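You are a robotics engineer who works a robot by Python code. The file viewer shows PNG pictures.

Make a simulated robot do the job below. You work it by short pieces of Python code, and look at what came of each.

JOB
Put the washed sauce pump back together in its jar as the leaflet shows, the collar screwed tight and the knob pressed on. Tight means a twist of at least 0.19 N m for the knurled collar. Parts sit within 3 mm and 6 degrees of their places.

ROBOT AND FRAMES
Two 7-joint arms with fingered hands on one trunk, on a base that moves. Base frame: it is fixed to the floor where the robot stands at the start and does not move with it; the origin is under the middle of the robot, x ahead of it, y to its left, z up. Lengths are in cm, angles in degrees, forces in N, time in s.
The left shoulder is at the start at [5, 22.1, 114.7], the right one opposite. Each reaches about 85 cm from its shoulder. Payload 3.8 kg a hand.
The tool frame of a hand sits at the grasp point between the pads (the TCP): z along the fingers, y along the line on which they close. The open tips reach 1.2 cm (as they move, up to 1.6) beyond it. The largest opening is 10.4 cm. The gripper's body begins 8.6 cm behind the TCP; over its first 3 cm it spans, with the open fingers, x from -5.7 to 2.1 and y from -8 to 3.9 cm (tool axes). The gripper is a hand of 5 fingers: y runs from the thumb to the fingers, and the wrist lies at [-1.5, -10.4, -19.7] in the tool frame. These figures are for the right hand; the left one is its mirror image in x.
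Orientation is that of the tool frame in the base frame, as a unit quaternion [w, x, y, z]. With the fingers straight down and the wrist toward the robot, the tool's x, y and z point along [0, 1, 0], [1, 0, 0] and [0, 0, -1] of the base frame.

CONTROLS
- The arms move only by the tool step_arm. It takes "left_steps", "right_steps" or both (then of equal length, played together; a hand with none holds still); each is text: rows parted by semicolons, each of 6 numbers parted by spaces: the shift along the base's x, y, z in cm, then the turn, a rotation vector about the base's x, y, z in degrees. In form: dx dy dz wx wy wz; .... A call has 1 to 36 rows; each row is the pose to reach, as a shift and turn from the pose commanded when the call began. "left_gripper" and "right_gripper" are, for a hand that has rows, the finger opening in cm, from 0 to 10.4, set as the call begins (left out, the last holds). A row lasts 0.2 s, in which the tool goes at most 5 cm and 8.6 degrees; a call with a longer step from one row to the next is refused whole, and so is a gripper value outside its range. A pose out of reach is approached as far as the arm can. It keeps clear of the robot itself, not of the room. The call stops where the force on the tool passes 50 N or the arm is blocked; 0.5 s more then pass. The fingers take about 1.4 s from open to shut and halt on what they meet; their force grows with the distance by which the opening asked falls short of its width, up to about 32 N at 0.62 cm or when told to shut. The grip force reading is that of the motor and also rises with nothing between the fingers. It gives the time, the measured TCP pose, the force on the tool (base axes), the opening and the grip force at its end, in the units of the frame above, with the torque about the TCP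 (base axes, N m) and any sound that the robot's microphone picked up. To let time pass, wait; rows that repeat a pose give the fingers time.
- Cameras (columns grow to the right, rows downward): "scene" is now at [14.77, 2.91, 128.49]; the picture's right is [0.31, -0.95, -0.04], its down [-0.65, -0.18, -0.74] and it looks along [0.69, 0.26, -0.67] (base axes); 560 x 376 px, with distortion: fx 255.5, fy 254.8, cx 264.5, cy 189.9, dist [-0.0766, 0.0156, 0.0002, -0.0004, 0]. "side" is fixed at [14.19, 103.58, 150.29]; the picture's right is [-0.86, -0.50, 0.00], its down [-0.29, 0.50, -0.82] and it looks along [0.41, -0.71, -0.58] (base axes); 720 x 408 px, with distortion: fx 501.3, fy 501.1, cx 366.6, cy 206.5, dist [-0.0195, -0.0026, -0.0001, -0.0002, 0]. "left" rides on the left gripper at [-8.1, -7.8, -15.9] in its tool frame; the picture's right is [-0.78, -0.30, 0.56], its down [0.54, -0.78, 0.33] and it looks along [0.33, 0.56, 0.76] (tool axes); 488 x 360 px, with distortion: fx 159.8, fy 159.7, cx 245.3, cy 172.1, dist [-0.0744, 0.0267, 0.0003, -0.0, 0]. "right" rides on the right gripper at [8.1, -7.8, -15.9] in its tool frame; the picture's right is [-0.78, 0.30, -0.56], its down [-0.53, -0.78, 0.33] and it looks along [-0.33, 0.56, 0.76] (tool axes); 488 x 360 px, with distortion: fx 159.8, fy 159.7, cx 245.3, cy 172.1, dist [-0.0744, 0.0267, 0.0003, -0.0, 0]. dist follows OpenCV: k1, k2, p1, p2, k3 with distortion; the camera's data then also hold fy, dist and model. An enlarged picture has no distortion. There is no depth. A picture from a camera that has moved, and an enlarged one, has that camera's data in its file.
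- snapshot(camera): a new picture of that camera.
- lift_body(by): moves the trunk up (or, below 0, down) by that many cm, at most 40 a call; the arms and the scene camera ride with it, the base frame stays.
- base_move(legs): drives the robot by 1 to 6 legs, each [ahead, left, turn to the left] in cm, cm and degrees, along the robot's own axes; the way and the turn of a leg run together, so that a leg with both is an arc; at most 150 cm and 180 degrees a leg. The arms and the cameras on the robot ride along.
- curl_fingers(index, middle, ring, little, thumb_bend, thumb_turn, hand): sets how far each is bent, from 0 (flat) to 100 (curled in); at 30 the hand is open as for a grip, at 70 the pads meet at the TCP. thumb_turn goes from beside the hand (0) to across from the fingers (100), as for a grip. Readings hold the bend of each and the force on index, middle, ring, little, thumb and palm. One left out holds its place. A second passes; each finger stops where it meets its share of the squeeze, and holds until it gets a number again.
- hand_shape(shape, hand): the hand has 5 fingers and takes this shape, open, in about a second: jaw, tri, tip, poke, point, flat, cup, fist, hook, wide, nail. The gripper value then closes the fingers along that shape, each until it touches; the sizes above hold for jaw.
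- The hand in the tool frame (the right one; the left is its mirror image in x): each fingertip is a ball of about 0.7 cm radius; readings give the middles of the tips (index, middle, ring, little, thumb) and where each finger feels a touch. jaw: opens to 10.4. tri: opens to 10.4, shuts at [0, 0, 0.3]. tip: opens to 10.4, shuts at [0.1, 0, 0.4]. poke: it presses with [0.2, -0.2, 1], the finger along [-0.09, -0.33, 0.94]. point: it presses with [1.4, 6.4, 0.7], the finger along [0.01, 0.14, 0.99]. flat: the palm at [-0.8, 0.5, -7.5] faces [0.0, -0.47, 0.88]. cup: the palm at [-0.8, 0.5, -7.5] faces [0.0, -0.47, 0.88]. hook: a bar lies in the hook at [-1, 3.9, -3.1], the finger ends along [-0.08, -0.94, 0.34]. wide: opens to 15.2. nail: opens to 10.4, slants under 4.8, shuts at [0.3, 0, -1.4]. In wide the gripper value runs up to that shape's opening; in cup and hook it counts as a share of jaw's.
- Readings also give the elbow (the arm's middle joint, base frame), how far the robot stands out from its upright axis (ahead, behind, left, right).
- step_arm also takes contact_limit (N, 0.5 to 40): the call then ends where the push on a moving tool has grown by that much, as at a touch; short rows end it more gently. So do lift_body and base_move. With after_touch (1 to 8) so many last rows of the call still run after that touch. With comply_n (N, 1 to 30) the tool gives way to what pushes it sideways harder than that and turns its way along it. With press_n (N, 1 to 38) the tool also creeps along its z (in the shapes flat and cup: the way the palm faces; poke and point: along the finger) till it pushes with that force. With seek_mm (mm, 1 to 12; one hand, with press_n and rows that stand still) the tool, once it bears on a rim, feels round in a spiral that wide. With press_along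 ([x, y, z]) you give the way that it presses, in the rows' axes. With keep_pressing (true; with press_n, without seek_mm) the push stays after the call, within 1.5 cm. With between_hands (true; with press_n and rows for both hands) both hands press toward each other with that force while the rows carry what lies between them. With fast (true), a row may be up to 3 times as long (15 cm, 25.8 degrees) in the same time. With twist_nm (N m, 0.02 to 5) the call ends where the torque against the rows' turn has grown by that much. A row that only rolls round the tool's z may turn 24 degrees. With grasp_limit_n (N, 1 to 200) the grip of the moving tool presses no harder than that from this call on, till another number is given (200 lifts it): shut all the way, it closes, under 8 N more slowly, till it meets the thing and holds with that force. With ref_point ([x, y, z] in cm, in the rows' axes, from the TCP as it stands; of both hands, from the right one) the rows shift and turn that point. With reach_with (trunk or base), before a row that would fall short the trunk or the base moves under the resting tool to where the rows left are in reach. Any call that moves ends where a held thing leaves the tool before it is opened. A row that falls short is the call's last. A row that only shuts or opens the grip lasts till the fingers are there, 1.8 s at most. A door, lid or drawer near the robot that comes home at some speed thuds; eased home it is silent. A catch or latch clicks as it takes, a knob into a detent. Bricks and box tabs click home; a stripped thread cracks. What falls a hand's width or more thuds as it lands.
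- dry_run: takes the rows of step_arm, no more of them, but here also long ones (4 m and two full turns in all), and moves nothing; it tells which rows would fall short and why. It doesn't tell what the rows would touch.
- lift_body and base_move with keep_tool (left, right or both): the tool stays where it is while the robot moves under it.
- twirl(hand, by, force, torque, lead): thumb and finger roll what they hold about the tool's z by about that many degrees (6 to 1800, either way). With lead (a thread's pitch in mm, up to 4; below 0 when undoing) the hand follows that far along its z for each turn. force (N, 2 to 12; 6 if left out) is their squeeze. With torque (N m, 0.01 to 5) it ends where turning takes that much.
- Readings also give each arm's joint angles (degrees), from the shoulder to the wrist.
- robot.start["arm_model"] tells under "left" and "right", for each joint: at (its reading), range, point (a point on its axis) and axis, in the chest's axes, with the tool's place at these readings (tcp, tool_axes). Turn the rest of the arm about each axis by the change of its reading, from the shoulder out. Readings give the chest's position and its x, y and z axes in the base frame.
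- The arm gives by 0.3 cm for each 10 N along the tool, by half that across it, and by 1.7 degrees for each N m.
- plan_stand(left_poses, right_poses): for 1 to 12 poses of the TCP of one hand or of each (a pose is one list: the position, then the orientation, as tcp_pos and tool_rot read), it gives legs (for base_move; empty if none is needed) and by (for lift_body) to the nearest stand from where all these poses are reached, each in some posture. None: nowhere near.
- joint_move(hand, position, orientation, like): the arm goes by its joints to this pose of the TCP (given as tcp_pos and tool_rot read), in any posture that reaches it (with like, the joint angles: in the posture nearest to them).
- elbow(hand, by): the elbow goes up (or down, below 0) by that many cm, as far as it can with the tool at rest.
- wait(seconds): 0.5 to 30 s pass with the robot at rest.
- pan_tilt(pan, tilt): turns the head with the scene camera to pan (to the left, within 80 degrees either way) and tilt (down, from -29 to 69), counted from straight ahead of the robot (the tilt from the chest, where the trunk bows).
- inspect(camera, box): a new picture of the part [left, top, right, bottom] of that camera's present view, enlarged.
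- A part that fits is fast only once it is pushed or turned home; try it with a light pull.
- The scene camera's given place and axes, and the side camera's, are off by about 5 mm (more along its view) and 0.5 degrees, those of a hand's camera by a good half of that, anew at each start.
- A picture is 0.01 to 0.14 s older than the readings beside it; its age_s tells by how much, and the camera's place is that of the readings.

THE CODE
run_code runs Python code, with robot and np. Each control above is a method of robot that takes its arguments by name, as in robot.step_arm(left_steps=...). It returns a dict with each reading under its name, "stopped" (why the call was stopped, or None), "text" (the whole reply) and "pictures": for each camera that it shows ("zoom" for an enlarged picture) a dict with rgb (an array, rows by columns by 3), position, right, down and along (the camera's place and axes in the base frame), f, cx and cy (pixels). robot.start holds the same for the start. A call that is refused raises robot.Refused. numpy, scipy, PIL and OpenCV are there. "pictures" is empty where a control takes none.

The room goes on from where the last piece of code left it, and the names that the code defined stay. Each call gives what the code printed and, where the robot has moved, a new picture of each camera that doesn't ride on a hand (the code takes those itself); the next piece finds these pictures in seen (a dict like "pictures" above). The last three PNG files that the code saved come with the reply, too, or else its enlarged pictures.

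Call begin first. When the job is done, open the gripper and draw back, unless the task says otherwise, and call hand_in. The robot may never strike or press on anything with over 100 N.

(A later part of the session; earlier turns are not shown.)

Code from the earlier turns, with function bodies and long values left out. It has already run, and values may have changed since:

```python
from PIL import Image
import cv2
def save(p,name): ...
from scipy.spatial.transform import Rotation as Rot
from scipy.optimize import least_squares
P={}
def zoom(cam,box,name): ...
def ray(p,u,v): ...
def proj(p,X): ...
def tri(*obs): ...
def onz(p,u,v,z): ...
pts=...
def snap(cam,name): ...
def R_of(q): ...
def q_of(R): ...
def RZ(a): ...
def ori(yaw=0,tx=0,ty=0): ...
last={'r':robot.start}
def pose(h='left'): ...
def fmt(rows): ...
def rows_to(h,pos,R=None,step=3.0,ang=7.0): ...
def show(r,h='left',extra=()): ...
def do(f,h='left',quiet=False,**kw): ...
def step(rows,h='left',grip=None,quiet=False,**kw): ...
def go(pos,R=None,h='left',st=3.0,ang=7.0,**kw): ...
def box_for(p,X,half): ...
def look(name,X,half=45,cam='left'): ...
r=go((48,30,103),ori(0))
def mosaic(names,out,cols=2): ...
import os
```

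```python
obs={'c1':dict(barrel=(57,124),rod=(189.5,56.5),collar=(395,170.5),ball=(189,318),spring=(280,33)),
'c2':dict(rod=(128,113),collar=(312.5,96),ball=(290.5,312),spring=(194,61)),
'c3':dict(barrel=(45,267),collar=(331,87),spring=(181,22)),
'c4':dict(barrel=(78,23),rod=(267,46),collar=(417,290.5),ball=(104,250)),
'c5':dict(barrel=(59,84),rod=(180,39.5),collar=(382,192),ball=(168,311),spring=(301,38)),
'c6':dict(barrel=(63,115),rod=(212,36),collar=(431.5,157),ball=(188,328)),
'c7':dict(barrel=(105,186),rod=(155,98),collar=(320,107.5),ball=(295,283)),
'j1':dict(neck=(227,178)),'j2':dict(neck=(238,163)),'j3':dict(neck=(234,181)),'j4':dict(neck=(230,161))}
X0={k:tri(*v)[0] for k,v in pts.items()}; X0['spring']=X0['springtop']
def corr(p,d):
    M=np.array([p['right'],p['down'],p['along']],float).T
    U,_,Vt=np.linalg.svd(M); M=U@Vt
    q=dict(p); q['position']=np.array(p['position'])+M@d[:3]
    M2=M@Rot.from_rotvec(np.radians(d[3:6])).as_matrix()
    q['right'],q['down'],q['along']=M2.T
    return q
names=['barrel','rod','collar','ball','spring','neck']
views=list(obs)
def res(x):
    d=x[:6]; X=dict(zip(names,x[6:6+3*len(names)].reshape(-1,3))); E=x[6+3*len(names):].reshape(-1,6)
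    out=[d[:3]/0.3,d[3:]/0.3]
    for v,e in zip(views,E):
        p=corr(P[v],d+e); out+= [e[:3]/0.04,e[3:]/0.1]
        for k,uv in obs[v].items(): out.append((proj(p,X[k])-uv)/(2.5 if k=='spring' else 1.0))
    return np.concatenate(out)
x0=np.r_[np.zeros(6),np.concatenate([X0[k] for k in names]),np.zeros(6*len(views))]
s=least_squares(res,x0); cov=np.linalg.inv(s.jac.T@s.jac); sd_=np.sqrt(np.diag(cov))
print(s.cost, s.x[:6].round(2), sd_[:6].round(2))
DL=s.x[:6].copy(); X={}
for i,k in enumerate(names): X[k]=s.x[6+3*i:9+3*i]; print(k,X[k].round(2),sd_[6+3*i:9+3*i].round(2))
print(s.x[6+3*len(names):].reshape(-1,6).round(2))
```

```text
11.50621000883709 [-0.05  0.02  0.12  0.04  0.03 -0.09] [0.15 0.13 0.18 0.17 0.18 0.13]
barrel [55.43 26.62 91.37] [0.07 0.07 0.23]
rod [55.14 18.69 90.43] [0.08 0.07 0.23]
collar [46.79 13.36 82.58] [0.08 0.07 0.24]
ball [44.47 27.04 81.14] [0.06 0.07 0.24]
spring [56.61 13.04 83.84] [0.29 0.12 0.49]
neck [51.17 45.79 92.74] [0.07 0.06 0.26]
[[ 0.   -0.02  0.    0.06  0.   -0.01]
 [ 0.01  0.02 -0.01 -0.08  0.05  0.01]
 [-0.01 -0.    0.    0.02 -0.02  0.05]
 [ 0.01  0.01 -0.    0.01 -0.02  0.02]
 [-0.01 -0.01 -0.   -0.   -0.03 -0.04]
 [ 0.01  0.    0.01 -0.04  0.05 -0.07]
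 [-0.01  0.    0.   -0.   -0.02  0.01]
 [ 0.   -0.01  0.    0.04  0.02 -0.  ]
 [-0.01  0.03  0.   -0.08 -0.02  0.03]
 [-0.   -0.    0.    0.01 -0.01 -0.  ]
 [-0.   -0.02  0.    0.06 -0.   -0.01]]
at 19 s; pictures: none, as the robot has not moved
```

```python
from scipy.ndimage import map_coordinates, gaussian_filter
def circ(c,r,n=72,ax=None):
    t=np.linspace(0,2*np.pi,n,endpoint=False)
    return np.array(c)+r*np.c_[np.cos(t),np.sin(t),0*t]
def cam(name):
    p=P[name]
    return corr(p,p.get('d',DL))
def radprof(name,c,rs):
    p=cam(name); g=gaussian_filter(P[name]['rgb'].astype(float).mean(2),0.6)
    out=[]
    for r in rs:
        uv=proj(p,circ(c,r)); out.append(map_coordinates(g,[uv[:,1],uv[:,0]],order=1,mode='nearest'))
    return np.array(out)
rs=np.arange(0.2,3.2,0.02)
for k,vs in [('barrel',['c1','c3','c5','c6','c7']),('collar',['c1','c2','c3','c5','c7']),('neck',['j1','j2','j3','j4'])]:
    G=sum(np.median(np.gradient(radprof(v,X[k],rs),axis=0),axis=1) for v in vs)/len(vs)
    idx=[i for i in range(1,len(rs)-1) if abs(G[i])>=abs(G[i-1]) and abs(G[i])>abs(G[i+1]) and abs(G[i])>2]
    print(k,[(round(rs[i],2),round(G[i],1)) for i in idx])
# fixed cameras
def fitcam(ob):
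    def f(d): return np.concatenate([d[:3]/0.6,d[3:]/0.5]+[(proj(corr(P[n],d),X[k])-np.array(uv))/1.0 for n,k,uv in ob])
    s=least_squares(f,np.zeros(6)); print(s.x.round(2),s.cost); return s.x
DS=fitcam([('s1','barrel',(192,39)),('s1','rod',(312,79)),('s1','collar',(356,286)),('s1','ball',(133,275)),('s2','neck',(264,85))])
DD=fitcam([('d0','barrel',(216,86)),('d0','rod',(292,32)),('d0','collar',(462,144)),('d0','ball',(395,314)),('d1','neck',(281,190))])
for n in ['s1','s2']: P[n]['d']=DS
for n in ['d0','d1']: P[n]['d']=DD
print('mat',tri((cam('s1'),41,342),(cam('d1'),499,270),(cam('c4'),36,302),(cam('c7'),95,324)))
print('knob',tri((cam('s1'),227,228),(cam('d0'),351,231),(cam('c1'),209,217),(cam('c2'),246,220),(cam('c5'),210,213),(cam('c6'),209,224),(cam('c4'),189,184)))
print('springtop',tri((cam('s1'),404,154),(cam('c1'),280,33),(cam('c5'),301,38),(cam('c4'),420,61),(cam('c6'),286,28),(cam('c2'),194,61)))
print('spout',tri((cam('s2'),110,200),(cam('d1'),406,236)),tri((cam('s2'),215,153),(cam('d1'),333,224)),tri((cam('s2'),178,103),(cam('d1'),342,186)))
def overlay(name,circs,out,scale=2):
    p=cam(name); im=cv2.resize(P[name]['rgb'].astype('uint8'),None,fx=scale,fy=scale,interpolation=cv2.INTER_CUBIC)
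    for c,r in circs:
        for u,v in proj(p,circ(c,r,40)):
            cv2.circle(im,(int(round((u+.5)*scale-.5)),int(round((v+.5)*scale-.5))),1,(0,255,0),-1)
    Image.fromarray(im).save(out)
```

```text
barrel [(np.float64(1.3), np.float64(9.3)), (np.float64(1.34), np.float64(9.9)), (np.float64(2.02), np.float64(-8.0))]
collar [(np.float64(0.68), np.float64(21.4)), (np.float64(2.78), np.float64(-14.8))]
neck [(np.float64(1.8), np.float64(8.4)), (np.float64(1.9), np.float64(3.0)), (np.float64(2.12), np.float64(-3.3)), (np.float64(2.24), np.float64(-2.3))]
[-0.21 -0.02  0.26 -0.08 -0.1  -0.77] 2.323888097254188
[ 0.16 -0.42 -0.09  0.34  0.02  0.03] 1.5844603059078235
mat (array([43.29, 32.35, 82.59]), [5.2, 4.67, 3.38, 12.26])
knob (array([49.14, 22.68, 81.75]), [0.04, 0.03, 0.04, 0.11, 0.2, 0.03, 0.07])
springtop (array([56.58, 13.09, 83.99]), [0.07, 0.06, 0.17, 0.09, 0.12, 0.14])
spout (array([41.17, 46.31, 93.39]), [0.01, 0.01]) (array([46.9 , 45.94, 91.59]), [0.0, 0.0]) (array([46.25, 45.91, 95.25]), [0.01, 0.01])
at 19 s; pictures: none, as the robot has not moved
```

```python
print('mat',tri((cam('s1'),41,342),(cam('d1'),499,270),(cam('c4'),36,302)))
X['knob']=np.array([49.14,22.68,81.75]); X['spring']=np.array([56.58,13.09,83.99])
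def at(k,z): return np.r_[X[k][:2],z]
cs=[(X['barrel'],2.0),(at('barrel',89.4),2.0),(at('barrel',80.3),1.6),(at('barrel',80.2),2.1),(at('barrel',78.6),2.1),
(X['rod'],0.5),(at('rod',80.3),1.15),(at('rod',79.6),1.65),(at('rod',78.6),1.65),
(X['spring'],1.15),(at('spring',78.7),1.15),(X['collar'],2.78),(at('collar',78.6),2.78),(at('knob',81.3),1.9),(at('knob',78.6),1.1),(X['ball'],0.7),(at('ball',78.6),0.7)]
overlay('d0',cs,'a.png'); overlay('s1',cs,'b.png')
```

```text
mat (array([39.84, 31.51, 78.65]), [0.1, 0.04, 0.1])
at 19 s; pictures: a.png, b.png
```

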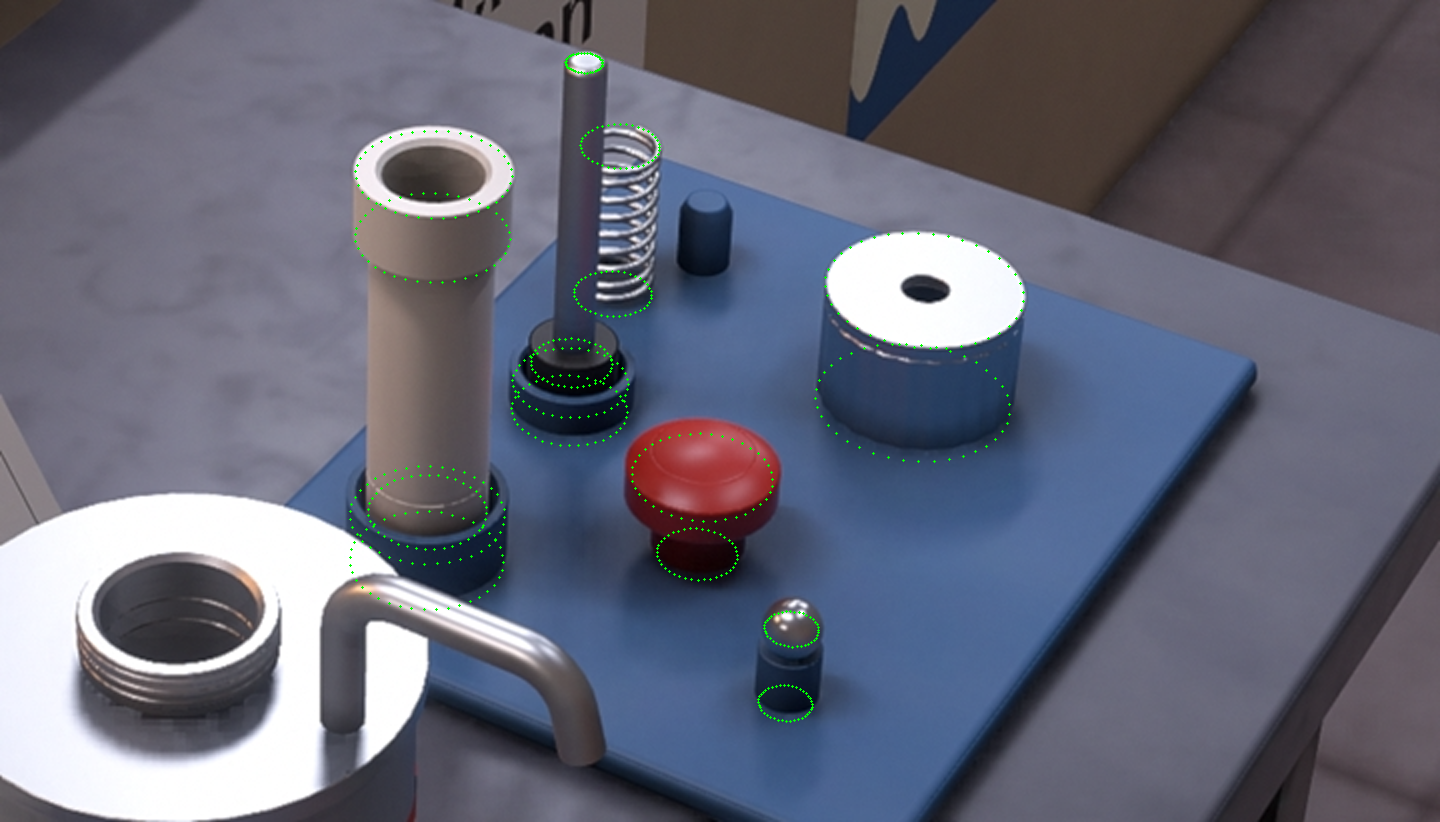

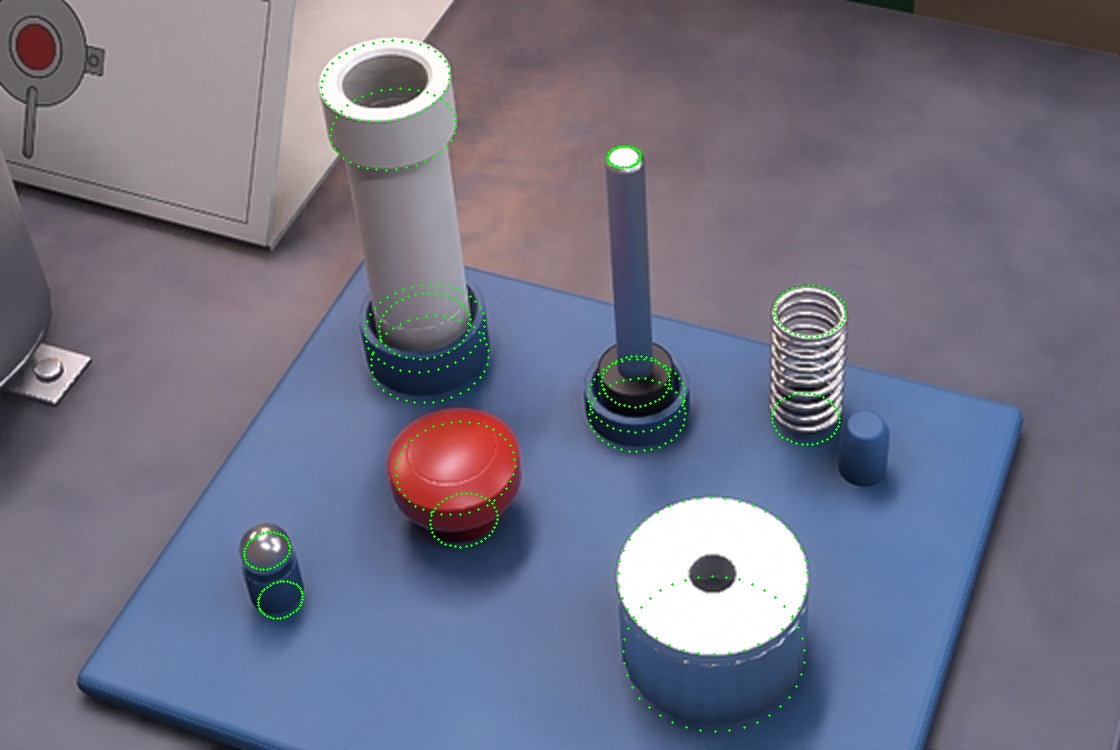

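```python
go((50,34,104),ori(-50))
for sh in ['tri','tip','nail']:
    r=do('hand_shape',quiet=True,shape=sh,hand='left'); print(sh,r['left_opening'],r['left_fingertips'],r['left_bend'])
    for g in [6,4,2.3,1.2]:
        r=step([np.zeros(6)],grip=g,quiet=True); print('  ',g,r['left_opening'],r['left_fingertips'],r['left_bend'])
        if g==4:
            look('h_'+sh,pose()[0],70)
            zoom('scene',box_for(seen['scene'],pose()[0]+[0,0,3],60),'hs_'+sh)
mosaic(['h_tri','hs_tri','h_tip','hs_tip','h_nail','hs_nail'],'m.png')
def clean():
    import glob
    for f in glob.glob('*.png'):
        if f[:-4] in P: os.remove(f)
clean()
```

```text
t 20.8 stopped None | tcp_pos=[50.23, 33.68, 104.12] tool_rot=[-0.004, 0.94, 0.342, -0.001] force=[0.5, -0.1, -0.8] wrist_torque=[0.01, 0.01, -0.03] opening=10.34 grasp_force=0.1 finger forces=[0.0, 0.1, 0.1, 0.0, 0.1, 0.0] {}
tri 10.19 [[-0.8, 5.81, 0.23], [0.89, 5.93, 0.45], [2.45, -0.6, -5.17], [3.58, -0.93, -5.56], [-0.03, -5.89, 0.17]] [31.0, 30.0, 93.0, 92.0, 30.0, 97.0]
   6 6.2 [[-0.87, 3.7, 0.41], [0.98, 3.88, 0.41], [2.46, -0.8, -5.43], [3.66, -0.9, -6.22], [-0.03, -3.73, 0.29]] [47.0, 46.0, 95.0, 96.0, 46.0, 99.0]
   4 3.84 [[-0.92, 2.71, 0.37], [0.91, 2.7, 0.39], [2.46, -0.8, -5.43], [3.75, -0.83, -6.25], [0.04, -2.72, 0.28]] [55.0, 54.0, 95.0, 96.0, 56.0, 100.0]
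   2.3 2.25 [[-0.95, 1.82, 0.39], [0.85, 1.79, 0.35], [2.46, -0.8, -5.43], [3.62, -0.77, -6.23], [-0.06, -1.87, 0.2]] [61.0, 62.0, 95.0, 96.0, 61.0, 100.0]
   1.2 1.2 [[-0.81, 1.16, 0.39], [0.95, 1.27, 0.42], [2.46, -0.8, -5.43], [3.62, -0.77, -6.23], [0.0, -1.41, 0.26]] [66.0, 66.0, 95.0, 96.0, 66.0, 100.0]
tip 9.17 [[0.0, 5.82, 0.26], [0.91, -0.52, -4.39], [2.46, -0.8, -5.43], [3.62, -0.77, -6.23], [0.0, -5.81, 0.16]] [31.0, 92.0, 95.0, 96.0, 34.0, 100.0]
   6 6.17 [[-0.02, 3.71, 0.4], [0.91, -0.44, -4.73], [2.46, -0.8, -5.43], [3.6, -0.83, -6.1], [0.09, -3.78, 0.23]] [46.0, 93.0, 95.0, 96.0, 45.0, 100.0]
   4 3.89 [[0.01, 2.65, 0.42], [0.91, -0.44, -4.73], [2.46, -0.8, -5.43], [3.67, -0.87, -6.21], [-0.01, -2.77, 0.33]] [54.0, 93.0, 95.0, 96.0, 55.0, 100.0]
   2.3 2.17 [[-0.03, 1.12, 0.25], [0.86, -0.41, -4.84], [2.57, -0.7, -5.66], [3.54, -0.81, -6.17], [-0.03, -1.22, 0.09]] [69.0, 94.0, 96.0, 97.0, 63.0, 100.0]
   1.2 1.16 [[-0.19, 0.53, 0.1], [0.92, -0.47, -5.04], [2.51, -0.68, -5.75], [3.61, -0.85, -6.34], [-0.05, -0.51, 0.02]] [71.0, 95.0, 97.0, 98.0, 65.0, 100.0]
nail 9.76 [[0.01, 5.8, 0.13], [0.9, -0.42, -4.74], [2.45, -0.73, -5.48], [3.58, -0.82, -6.17], [-0.07, -5.97, 0.14]] [31.0, 93.0, 95.0, 96.0, 30.0, 97.0]
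   6 6.04 [[0.0, 3.71, -0.5], [0.9, -0.42, -4.74], [2.45, -0.73, -5.48], [3.58, -0.82, -6.17], [0.03, -3.8, -0.45]] [51.0, 93.0, 95.0, 96.0, 38.0, 100.0]
   4 4.19 [[-0.08, 2.76, -1.37], [0.9, -0.42, -4.74], [2.45, -0.73, -5.48], [3.58, -0.82, -6.17], [-0.1, -2.83, -1.53]] [64.0, 93.0, 95.0, 96.0, 42.0, 100.0]
   2.3 2.17 [[-0.36, 1.67, -1.38], [0.89, -0.42, -4.74], [2.45, -0.73, -5.48], [3.58, -0.82, -6.17], [-0.25, -1.87, -1.54]] [72.0, 93.0, 95.0, 96.0, 50.0, 100.0]
   1.2 1.16 [[-0.31, 1.22, -1.38], [0.89, -0.42, -4.74], [2.45, -0.73, -5.48], [3.58, -0.82, -6.17], [-0.34, -1.31, -1.67]] [74.0, 93.0, 95.0, 96.0, 50.0, 100.0]
at 38 s; pictures: scene, side, m.png
```

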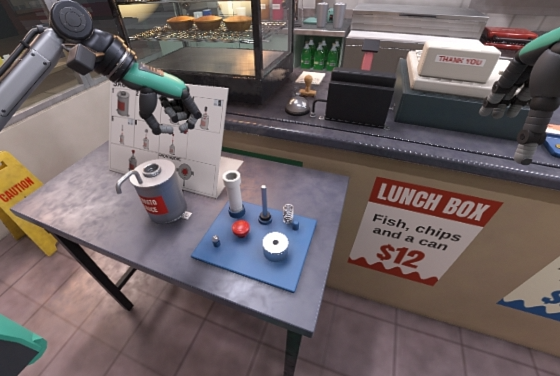

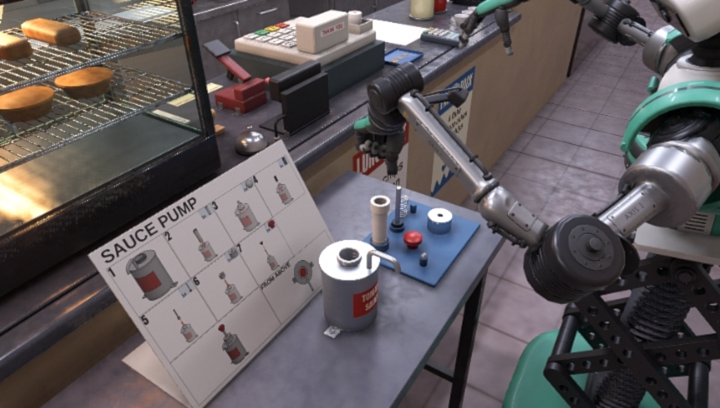

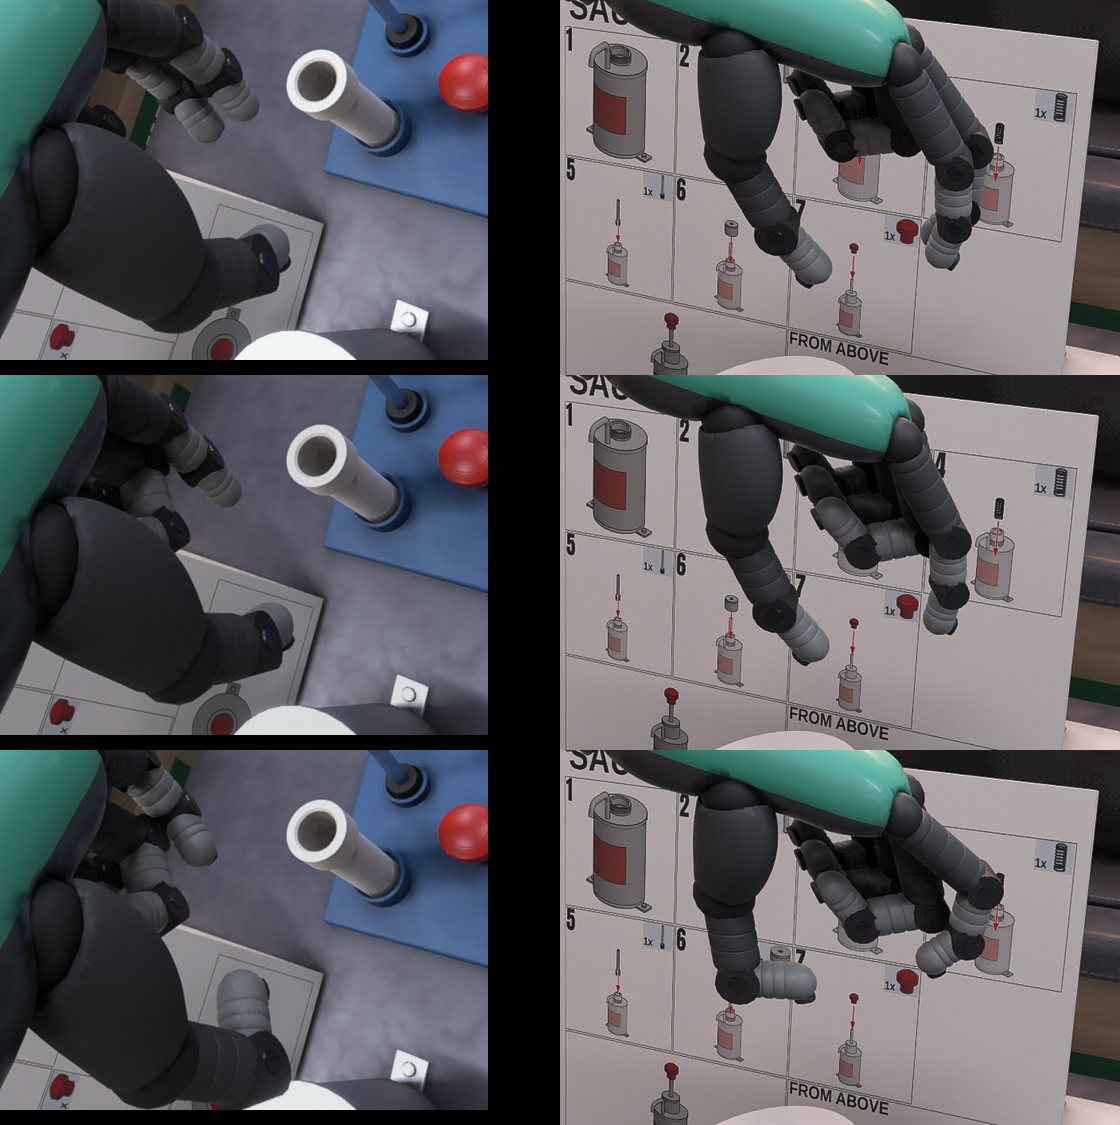

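```python
r=do('hand_shape',quiet=True,shape='tip',hand='left')
nm=[]
for g in [3.2,2.6,2.0,1.4,0.8]:
    r=step([np.zeros(6)]*3,grip=g,quiet=True); print('  ',g,r['left_opening'],r['left_fingertips'][0],r['left_fingertips'][4],r['left_bend'],r['left_finger forces'])
    zoom('scene',box_for(seen['scene'],pose()[0]+[0,0,2],45),'hs_%d'%(g*10)); nm.append('hs_%d'%(g*10))
look('h',pose()[0],42)
mosaic(nm+['h'],'m.png'); clean()
```

```text
3.2 2.71 [-0.02, 2.24, 0.47] [0.02, -2.32, 0.23] [58.0, 93.0, 95.0, 96.0, 59.0, 100.0] [0.0, 0.0, 0.0, 0.0, 0.0, 0.0]
   2.6 2.61 [0.05, 2.0, 0.44] [0.03, -2.12, 0.24] [59.0, 93.0, 95.0, 96.0, 60.0, 100.0] [0.1, 0.1, 0.0, 0.0, 0.0, 0.0]
   2.0 1.73 [-0.15, 1.57, 0.4] [-0.05, -1.56, 0.32] [63.0, 93.0, 95.0, 96.0, 64.0, 100.0] [0.0, 0.0, 0.0, 0.1, 0.1, 0.0]
   1.4 1.44 [-0.06, 1.31, 0.5] [0.03, -1.33, 0.28] [65.0, 93.0, 95.0, 96.0, 65.0, 100.0] [0.0, 0.0, 0.1, 0.0, 0.0, 0.1]
   0.8 0.85 [-0.06, 0.98, 0.36] [0.03, -1.23, 0.27] [67.0, 93.0, 95.0, 96.0, 67.0, 100.0] [0.0, 0.1, 0.0, 0.0, 0.0, 0.0]
at 46 s; pictures: scene, side, m.png
```

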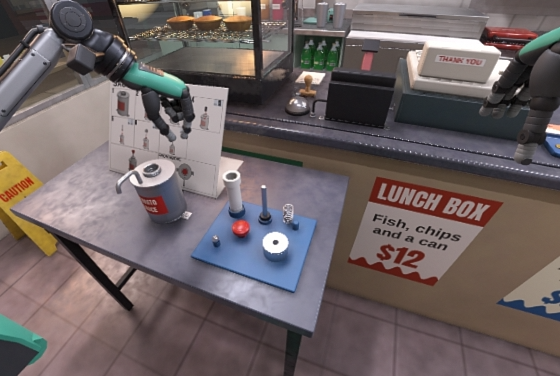

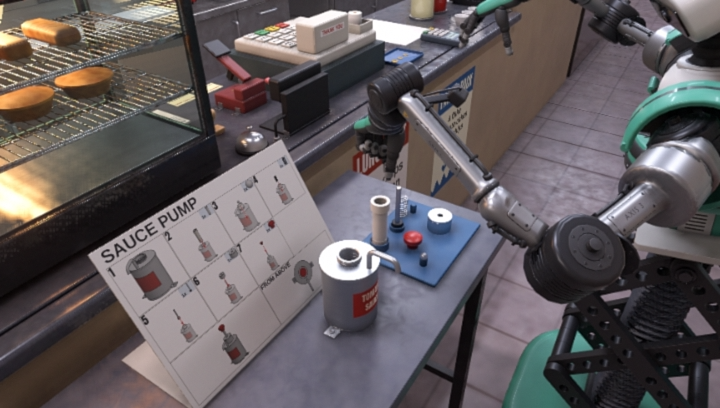

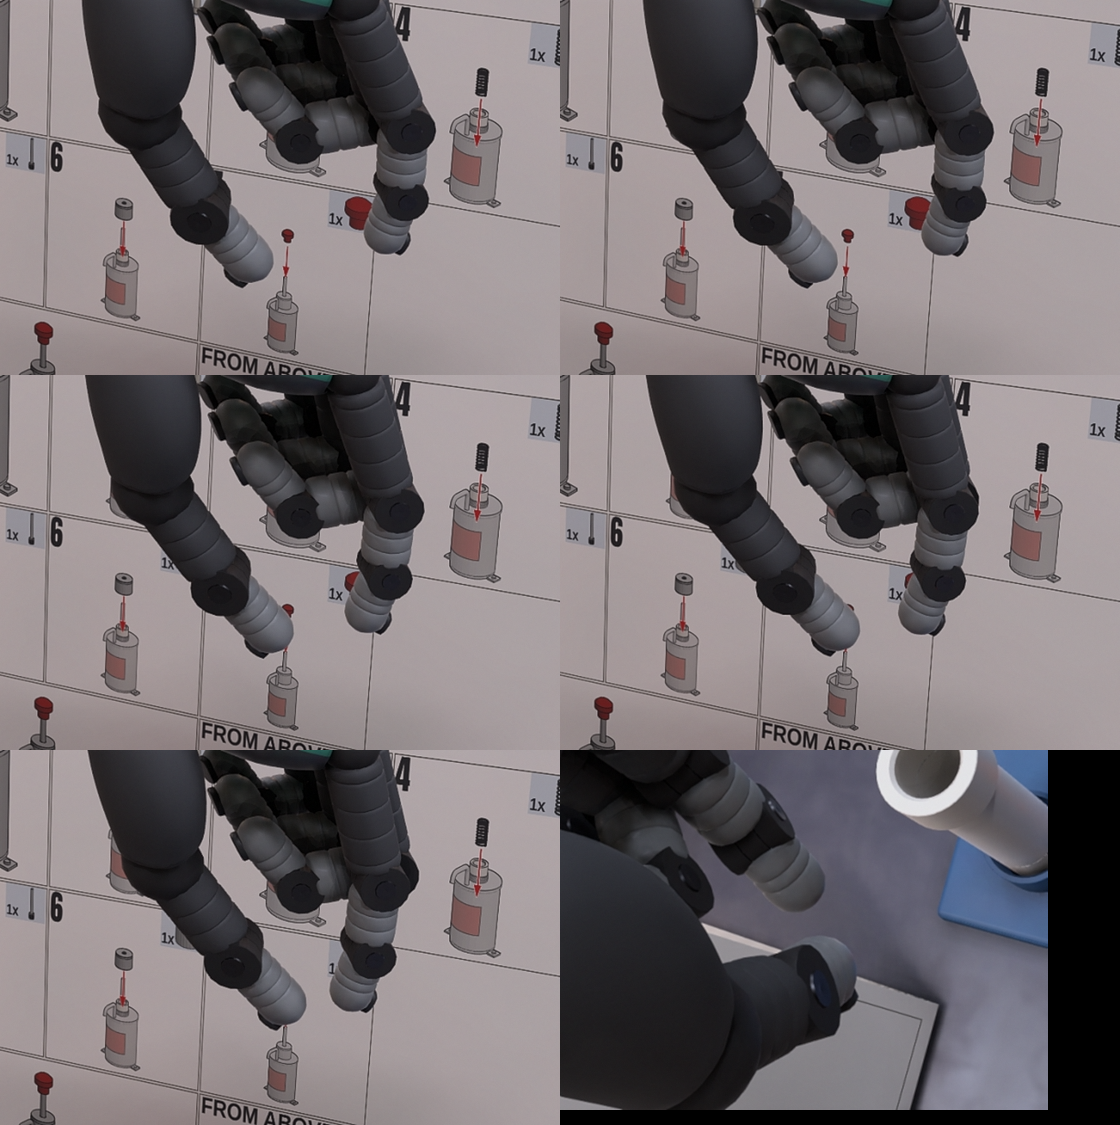

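```python
def tips(h='left'):
    p,R=pose(h); return p+R.apply(np.array(last['r'][h+'_fingertips']))
def draw(name,out,circs=(),balls=(),scale=2):
    p=cam(name); im=cv2.resize(P[name]['rgb'].astype('uint8'),None,fx=scale,fy=scale,interpolation=cv2.INTER_CUBIC)
    pts_=[circ(c,r,40) for c,r in circs]
    for c,r in balls:
        d=np.array(c)-p['position']; d/=np.linalg.norm(d); a=np.cross(d,[0,0,1.]); a/=np.linalg.norm(a); b=np.cross(d,a)
        t=np.linspace(0,2*np.pi,30,endpoint=False); pts_.append(np.array(c)+r*(np.outer(np.cos(t),a)+np.outer(np.sin(t),b)))
    for q in pts_:
        for u,v in proj(p,q): cv2.circle(im,(int(round((u+.5)*scale-.5)),int(round((v+.5)*scale-.5))),1,(0,255,0),-1)
    P[name+'_o']={'rgb':im}
    if out: Image.fromarray(im).save(out)
def fine(pos,R,h='left',tol=0.07,n=3,**kw):
    for i in range(n):
        p,R0=pose(h); e=np.linalg.norm(np.array(pos)-p); a=np.degrees((R*R0.inv()).magnitude())
        if e<tol and a<0.35: break
        r=go(pos,R,h,st=1.0,quiet=True,**kw)
        if r['stopped']: print('STOP',r['stopped']); break
    show(last['r'],h)
def lk(name,Xp,cams=('left','scene','side'),halves=(42,47,60)):
    out=[]
    for c in cams:
        hf={'left':halves[0],'right':halves[0],'scene':halves[1],'side':halves[2]}[c]
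        n=name+'_'+c; look(n,Xp,hf,c); P[n]['d']={'left':DL,'scene':DS,'side':DD,'right':np.zeros(6)}[c]; out.append(n)
    clean(); return out
T=tips(); draw('h','a.png',balls=[(T[0],0.7),(T[4],0.7)])
do('hand_shape',quiet=True,shape='tri',hand='left')
YB=-55
go(at('barrel',97),ori(YB),grip=6.5)
fine(at('barrel',95),ori(YB))
go(at('barrel',90.8),ori(YB),st=1.0,contact_limit=4)
fine(at('barrel',90.8),ori(YB))
print(tips().round(2))
mosaic(lk('g',at('barrel',90.5)),'m.png')
```

```text
t 48.1 stopped None | tcp_pos=[55.28, 26.66, 96.98] tool_rot=[0.0, 0.953, 0.302, 0.0] force=[-0.1, -0.5, -0.5] wrist_torque=[0.01, -0.03, 0.02] opening=6.56 grasp_force=0.0 finger forces=[0.0, 0.0, 0.0, 0.1, 0.1, 0.1] {}
t 49.6 stopped None | tcp_pos=[55.45, 26.65, 94.95] tool_rot=[0.0, 0.953, 0.302, -0.001] force=[0.0, -0.4, 1.0] wrist_torque=[0.0, 0.01, -0.02] opening=6.6 grasp_force=0.0 finger forces=[0.0, 0.1, 0.0, 0.1, 0.1, 0.0] {}
t 51.8 stopped None | tcp_pos=[55.4, 26.63, 90.88] tool_rot=[-0.001, 0.953, 0.303, 0.002] force=[0.1, 0.8, -0.1] wrist_torque=[0.01, 0.02, -0.01] opening=6.6 grasp_force=0.0 finger forces=[0.0, 0.0, 0.1, 0.1, 0.1, 0.0] {}
t 53.5 stopped None | tcp_pos=[55.45, 26.6, 90.61] tool_rot=[0.002, 0.954, 0.3, -0.001] force=[0.4, 0.0, -0.3] wrist_torque=[0.0, -0.02, 0.03] opening=6.6 grasp_force=0.0 finger forces=[0.0, 0.0, 0.1, 0.0, 0.0, 0.1] {}
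[[57.15 22.91 90.22]
 [58.38 23.85 90.22]
 [57.12 28.63 96.12]
 [58.03 29.4  96.81]
 [53.2  29.87 90.25]]
at 54 s; pictures: scene, side, a.png, m.png
```

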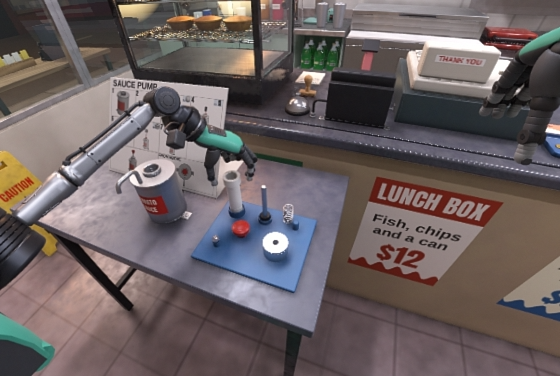

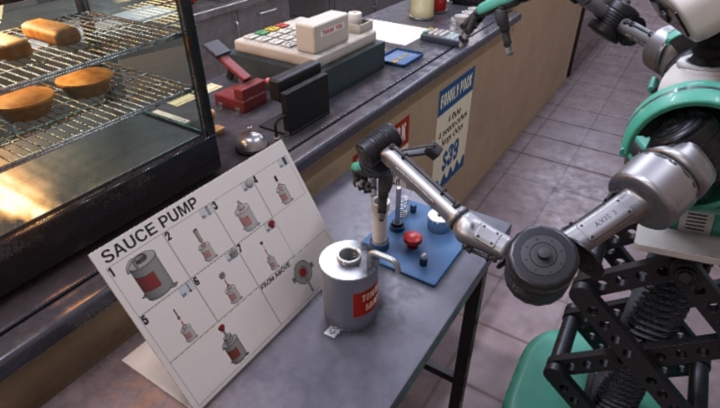

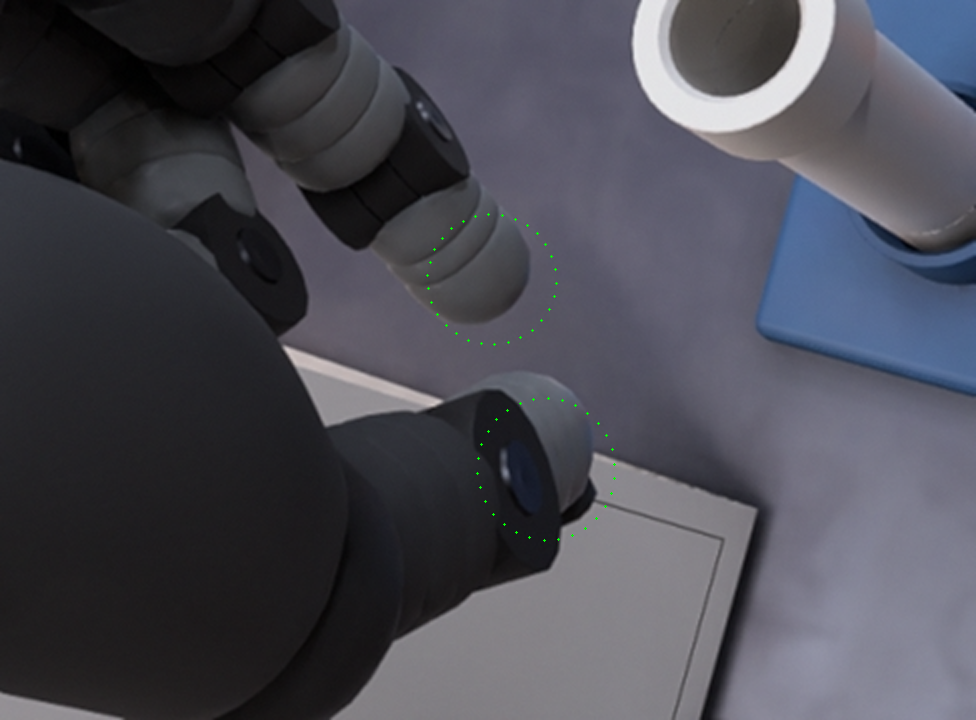

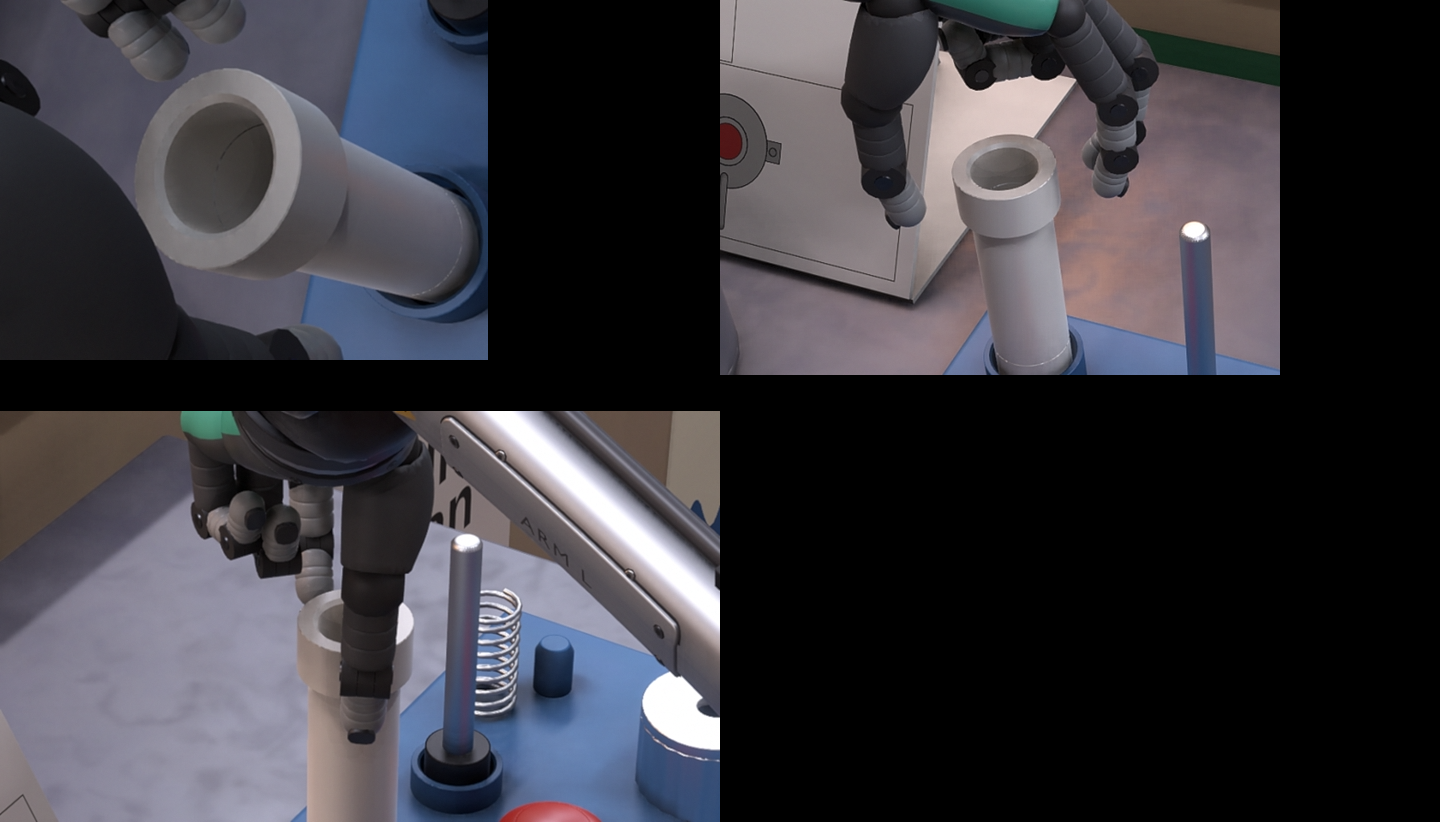

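```python
r=step([np.zeros(6)]*2,grip=4.9)
r=step([np.zeros(6)]*4,grip=0,grasp_limit_n=12)
print(r['text'])
mosaic(lk('g',at('barrel',89)),'m.png')
```

```text
t 54.9 stopped None | tcp_pos=[55.46, 26.6, 90.64] tool_rot=[0.002, 0.954, 0.3, -0.001] force=[0.4, 0.7, 0.0] wrist_torque=[0.01, 0.0, 0.01] opening=4.88 grasp_force=0.0 finger forces=[0.0, 0.1, 0.0, 0.0, 0.0, 0.0] {}
t 56.6 stopped None | tcp_pos=[55.45, 26.61, 90.63] tool_rot=[0.002, 0.954, 0.3, -0.001] force=[-0.4, -0.8, -0.4] wrist_torque=[0.0, -0.01, 0.01] opening=3.32 grasp_force=9.7 finger forces=[5.4, 3.7, 0.0, 0.0, 9.0, 0.0] {}
time: 56.6
left_tcp_pos: [55.45, 26.61, 90.63]
left_tool_rot: [0.002, 0.954, 0.3, -0.001]
left_force: [-0.4, -0.8, -0.4]
left_mean force: [0.06, 0.09, 0.16]
left_wrist_torque: [0.0, -0.01, 0.01]
left_opening: 3.32
left_grasp_force: 9.7
left_shape: tri
left_bend: [57.0, 58.0, 99.0, 100.0, 57.0, 100.0]
left_finger forces: [5.4, 3.7, 0.0, 0.0, 9.0, 0.0]
left_fingertips: [[-0.86, 2.42, 0.42], [0.95, 2.3, 0.33], [2.53, -0.69, -6.27], [3.63, -0.82, -6.69], [-0.04, -2.54, 0.37]]
left_touch: [[-0.74, 1.9, 0.41], [0.7, 1.8, 0.28], -, -, [-0.01, -1.95, 0.34]]
left_joint angles: [51.9, 53.5, -33.4, 90.4, 84.9, -74.5, -35.0]
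left_elbow: [19.72, 44.65, 102.97]
right_tcp_pos: [50.15, -16.02, 113.02]
right_tool_rot: [0.0, 0.707, 0.707, 0.0]
right_force: [0.0, 0.3, -0.1]
right_mean force: [0.09, 0.2, -0.07]
right_wrist_torque: [-0.03, 0.03, 0.02]
right_opening: 10.37
right_grasp_force: 0.1
right_shape: jaw
right_bend: [30.0, 30.0, 30.0, 30.0, 30.0, 97.0]
right_finger forces: [0.1, 0.0, 0.1, 0.0, 0.0, 0.1]
right_fingertips: [[0.6, 5.8, 0.33], [-1.04, 5.85, 0.34], [-2.79, 5.9, 0.03], [-4.26, 5.75, -1.9], [0.0, -5.88, 0.16]]
right_joint angles: [100.1, 50.0, -60.7, 112.9, -109.7, 99.2, -124.4]
right_elbow: [25.86, -42.71, 117.24]
left joints allow a turn about the tool's z of: [130.0, -200.0]
trunk travel left (down, up): [-22.5, 23.1]
robot x, y, heading: [-0.03, 0.01, -0.3]
stands out: [61.9, 31.7, 52.2, 50.4]
chest position: [0.99, -0.0, 115.26]
chest axes: [[0.9901, 0.0, -0.1402], [0.0, 1.0, 0.0], [0.1402, 0.0, 0.9901]]
head pan, tilt: [18.5, 34.5]
at 57 s; pictures: scene, side, m.png
```

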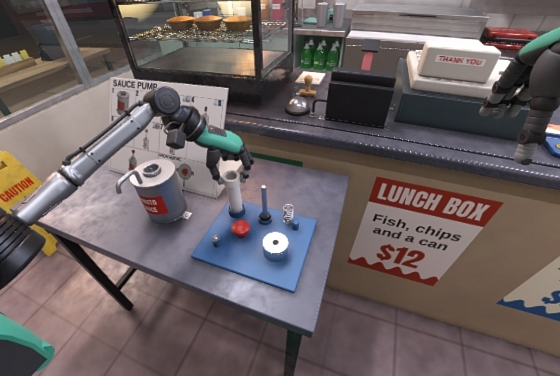

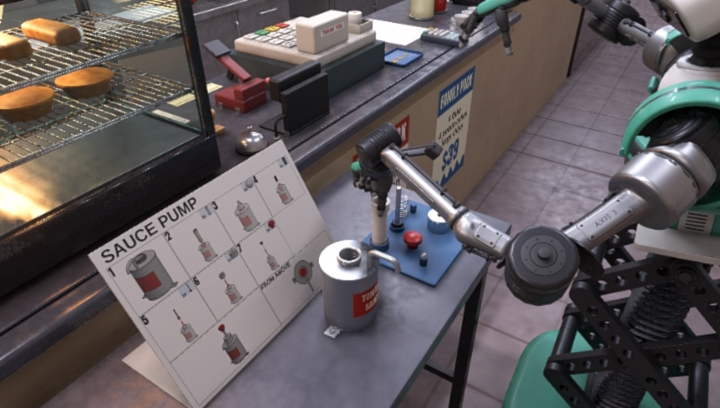

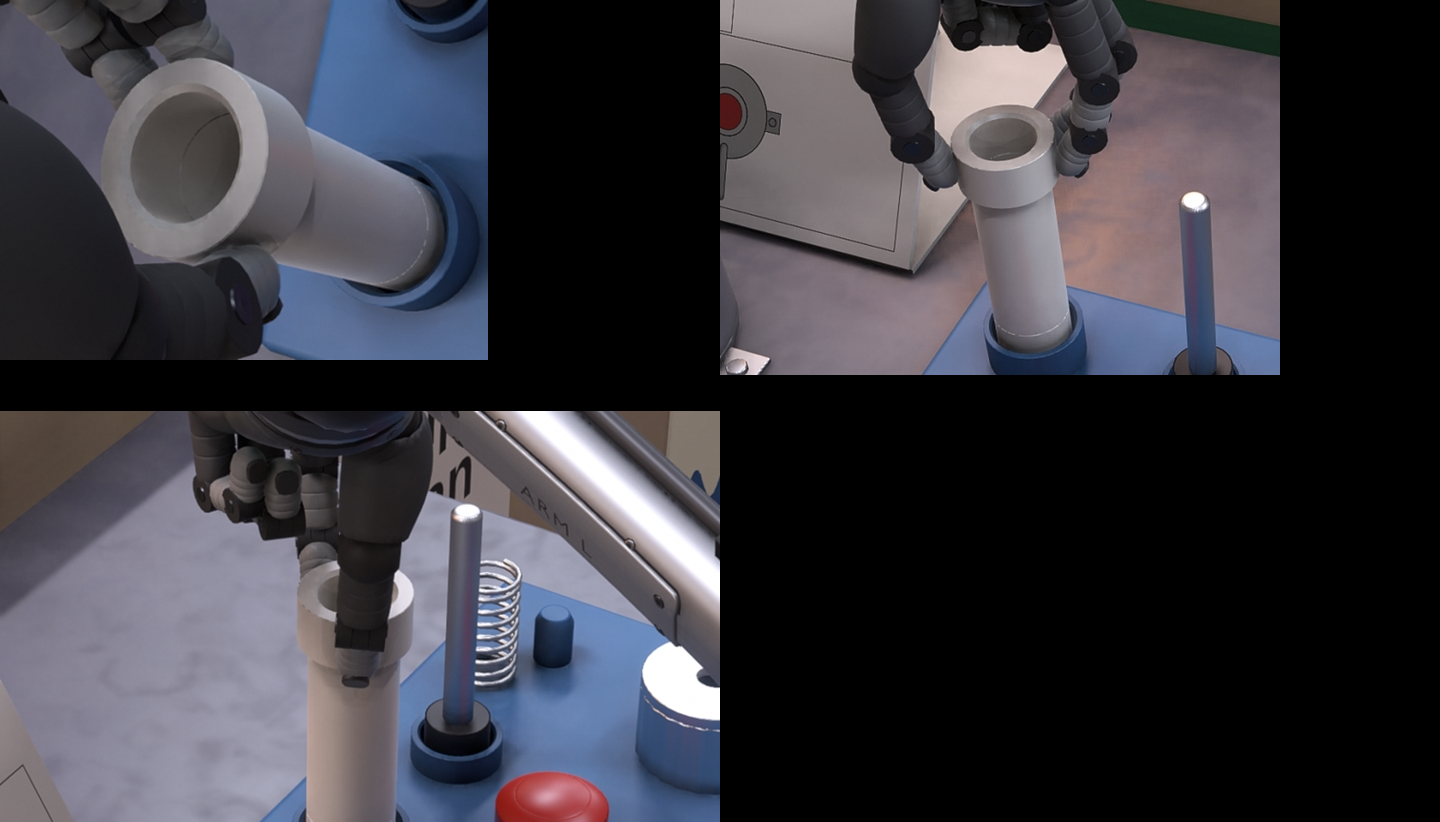

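```python
def rel(d,st=1.0,h='left',hold=0,**kw):
    d=np.r_[d,np.zeros(6-len(d))]
    n=int(max(1,np.ceil(np.linalg.norm(d[:3])/st),np.ceil(np.linalg.norm(d[3:])/5)))
    return step([d*(i+1)/n for i in range(n)]+[d]*hold,h,**kw)
r=rel([0,0,3],st=0.5,contact_limit=6)
if not r['stopped']:
    rel([0,0,13.5],st=2)
    go(at('neck',107),ori(YB),st=2)
    print(last['r']['left_touch'])
    n=lk('g',at('neck',94.5),halves=(42,47,60))
    p,R=pose(); bot=p+R.apply([0,0,11.7]); print(bot)
    for k in n: draw(k,None,circs=[(X['neck'],1.8),(X['neck'],2.15),(bot+[0,0,1.5],1.6),(bot,1.3)],scale=1)
    mosaic([k+'_o' for k in n],'m.png')
```

```text
t 58.5 stopped None | tcp_pos=[55.42, 26.55, 93.59] tool_rot=[0.002, 0.954, 0.3, -0.001] force=[0.7, -0.2, -0.6] wrist_torque=[-0.05, 0.0, 0.02] opening=3.32 grasp_force=11.8 finger forces=[6.1, 4.6, 0.0, 0.1, 10.8, 0.1] {}
t 60.3 stopped None | tcp_pos=[55.52, 26.64, 107.19] tool_rot=[0.002, 0.954, 0.3, -0.001] force=[0.1, -0.3, 0.1] wrist_torque=[-0.01, 0.02, -0.02] opening=3.32 grasp_force=12.3 finger forces=[6.1, 4.6, 0.0, 0.0, 10.7, 0.0] {}
t 62.7 stopped None | tcp_pos=[51.11, 45.8, 106.92] tool_rot=[0.0, 0.953, 0.302, 0.0] force=[0.2, 0.5, -1.3] wrist_torque=[-0.02, 0.01, 0.02] opening=3.33 grasp_force=12.0 finger forces=[7.2, 5.3, 0.0, 0.0, 12.1, 0.1] {}
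[[-0.68, 1.88, 0.45], [0.72, 1.81, 0.24], None, None, [-0.01, -2.05, 0.34]]
[51.11 45.8  95.22]
at 63 s; pictures: scene, side, m.png
```

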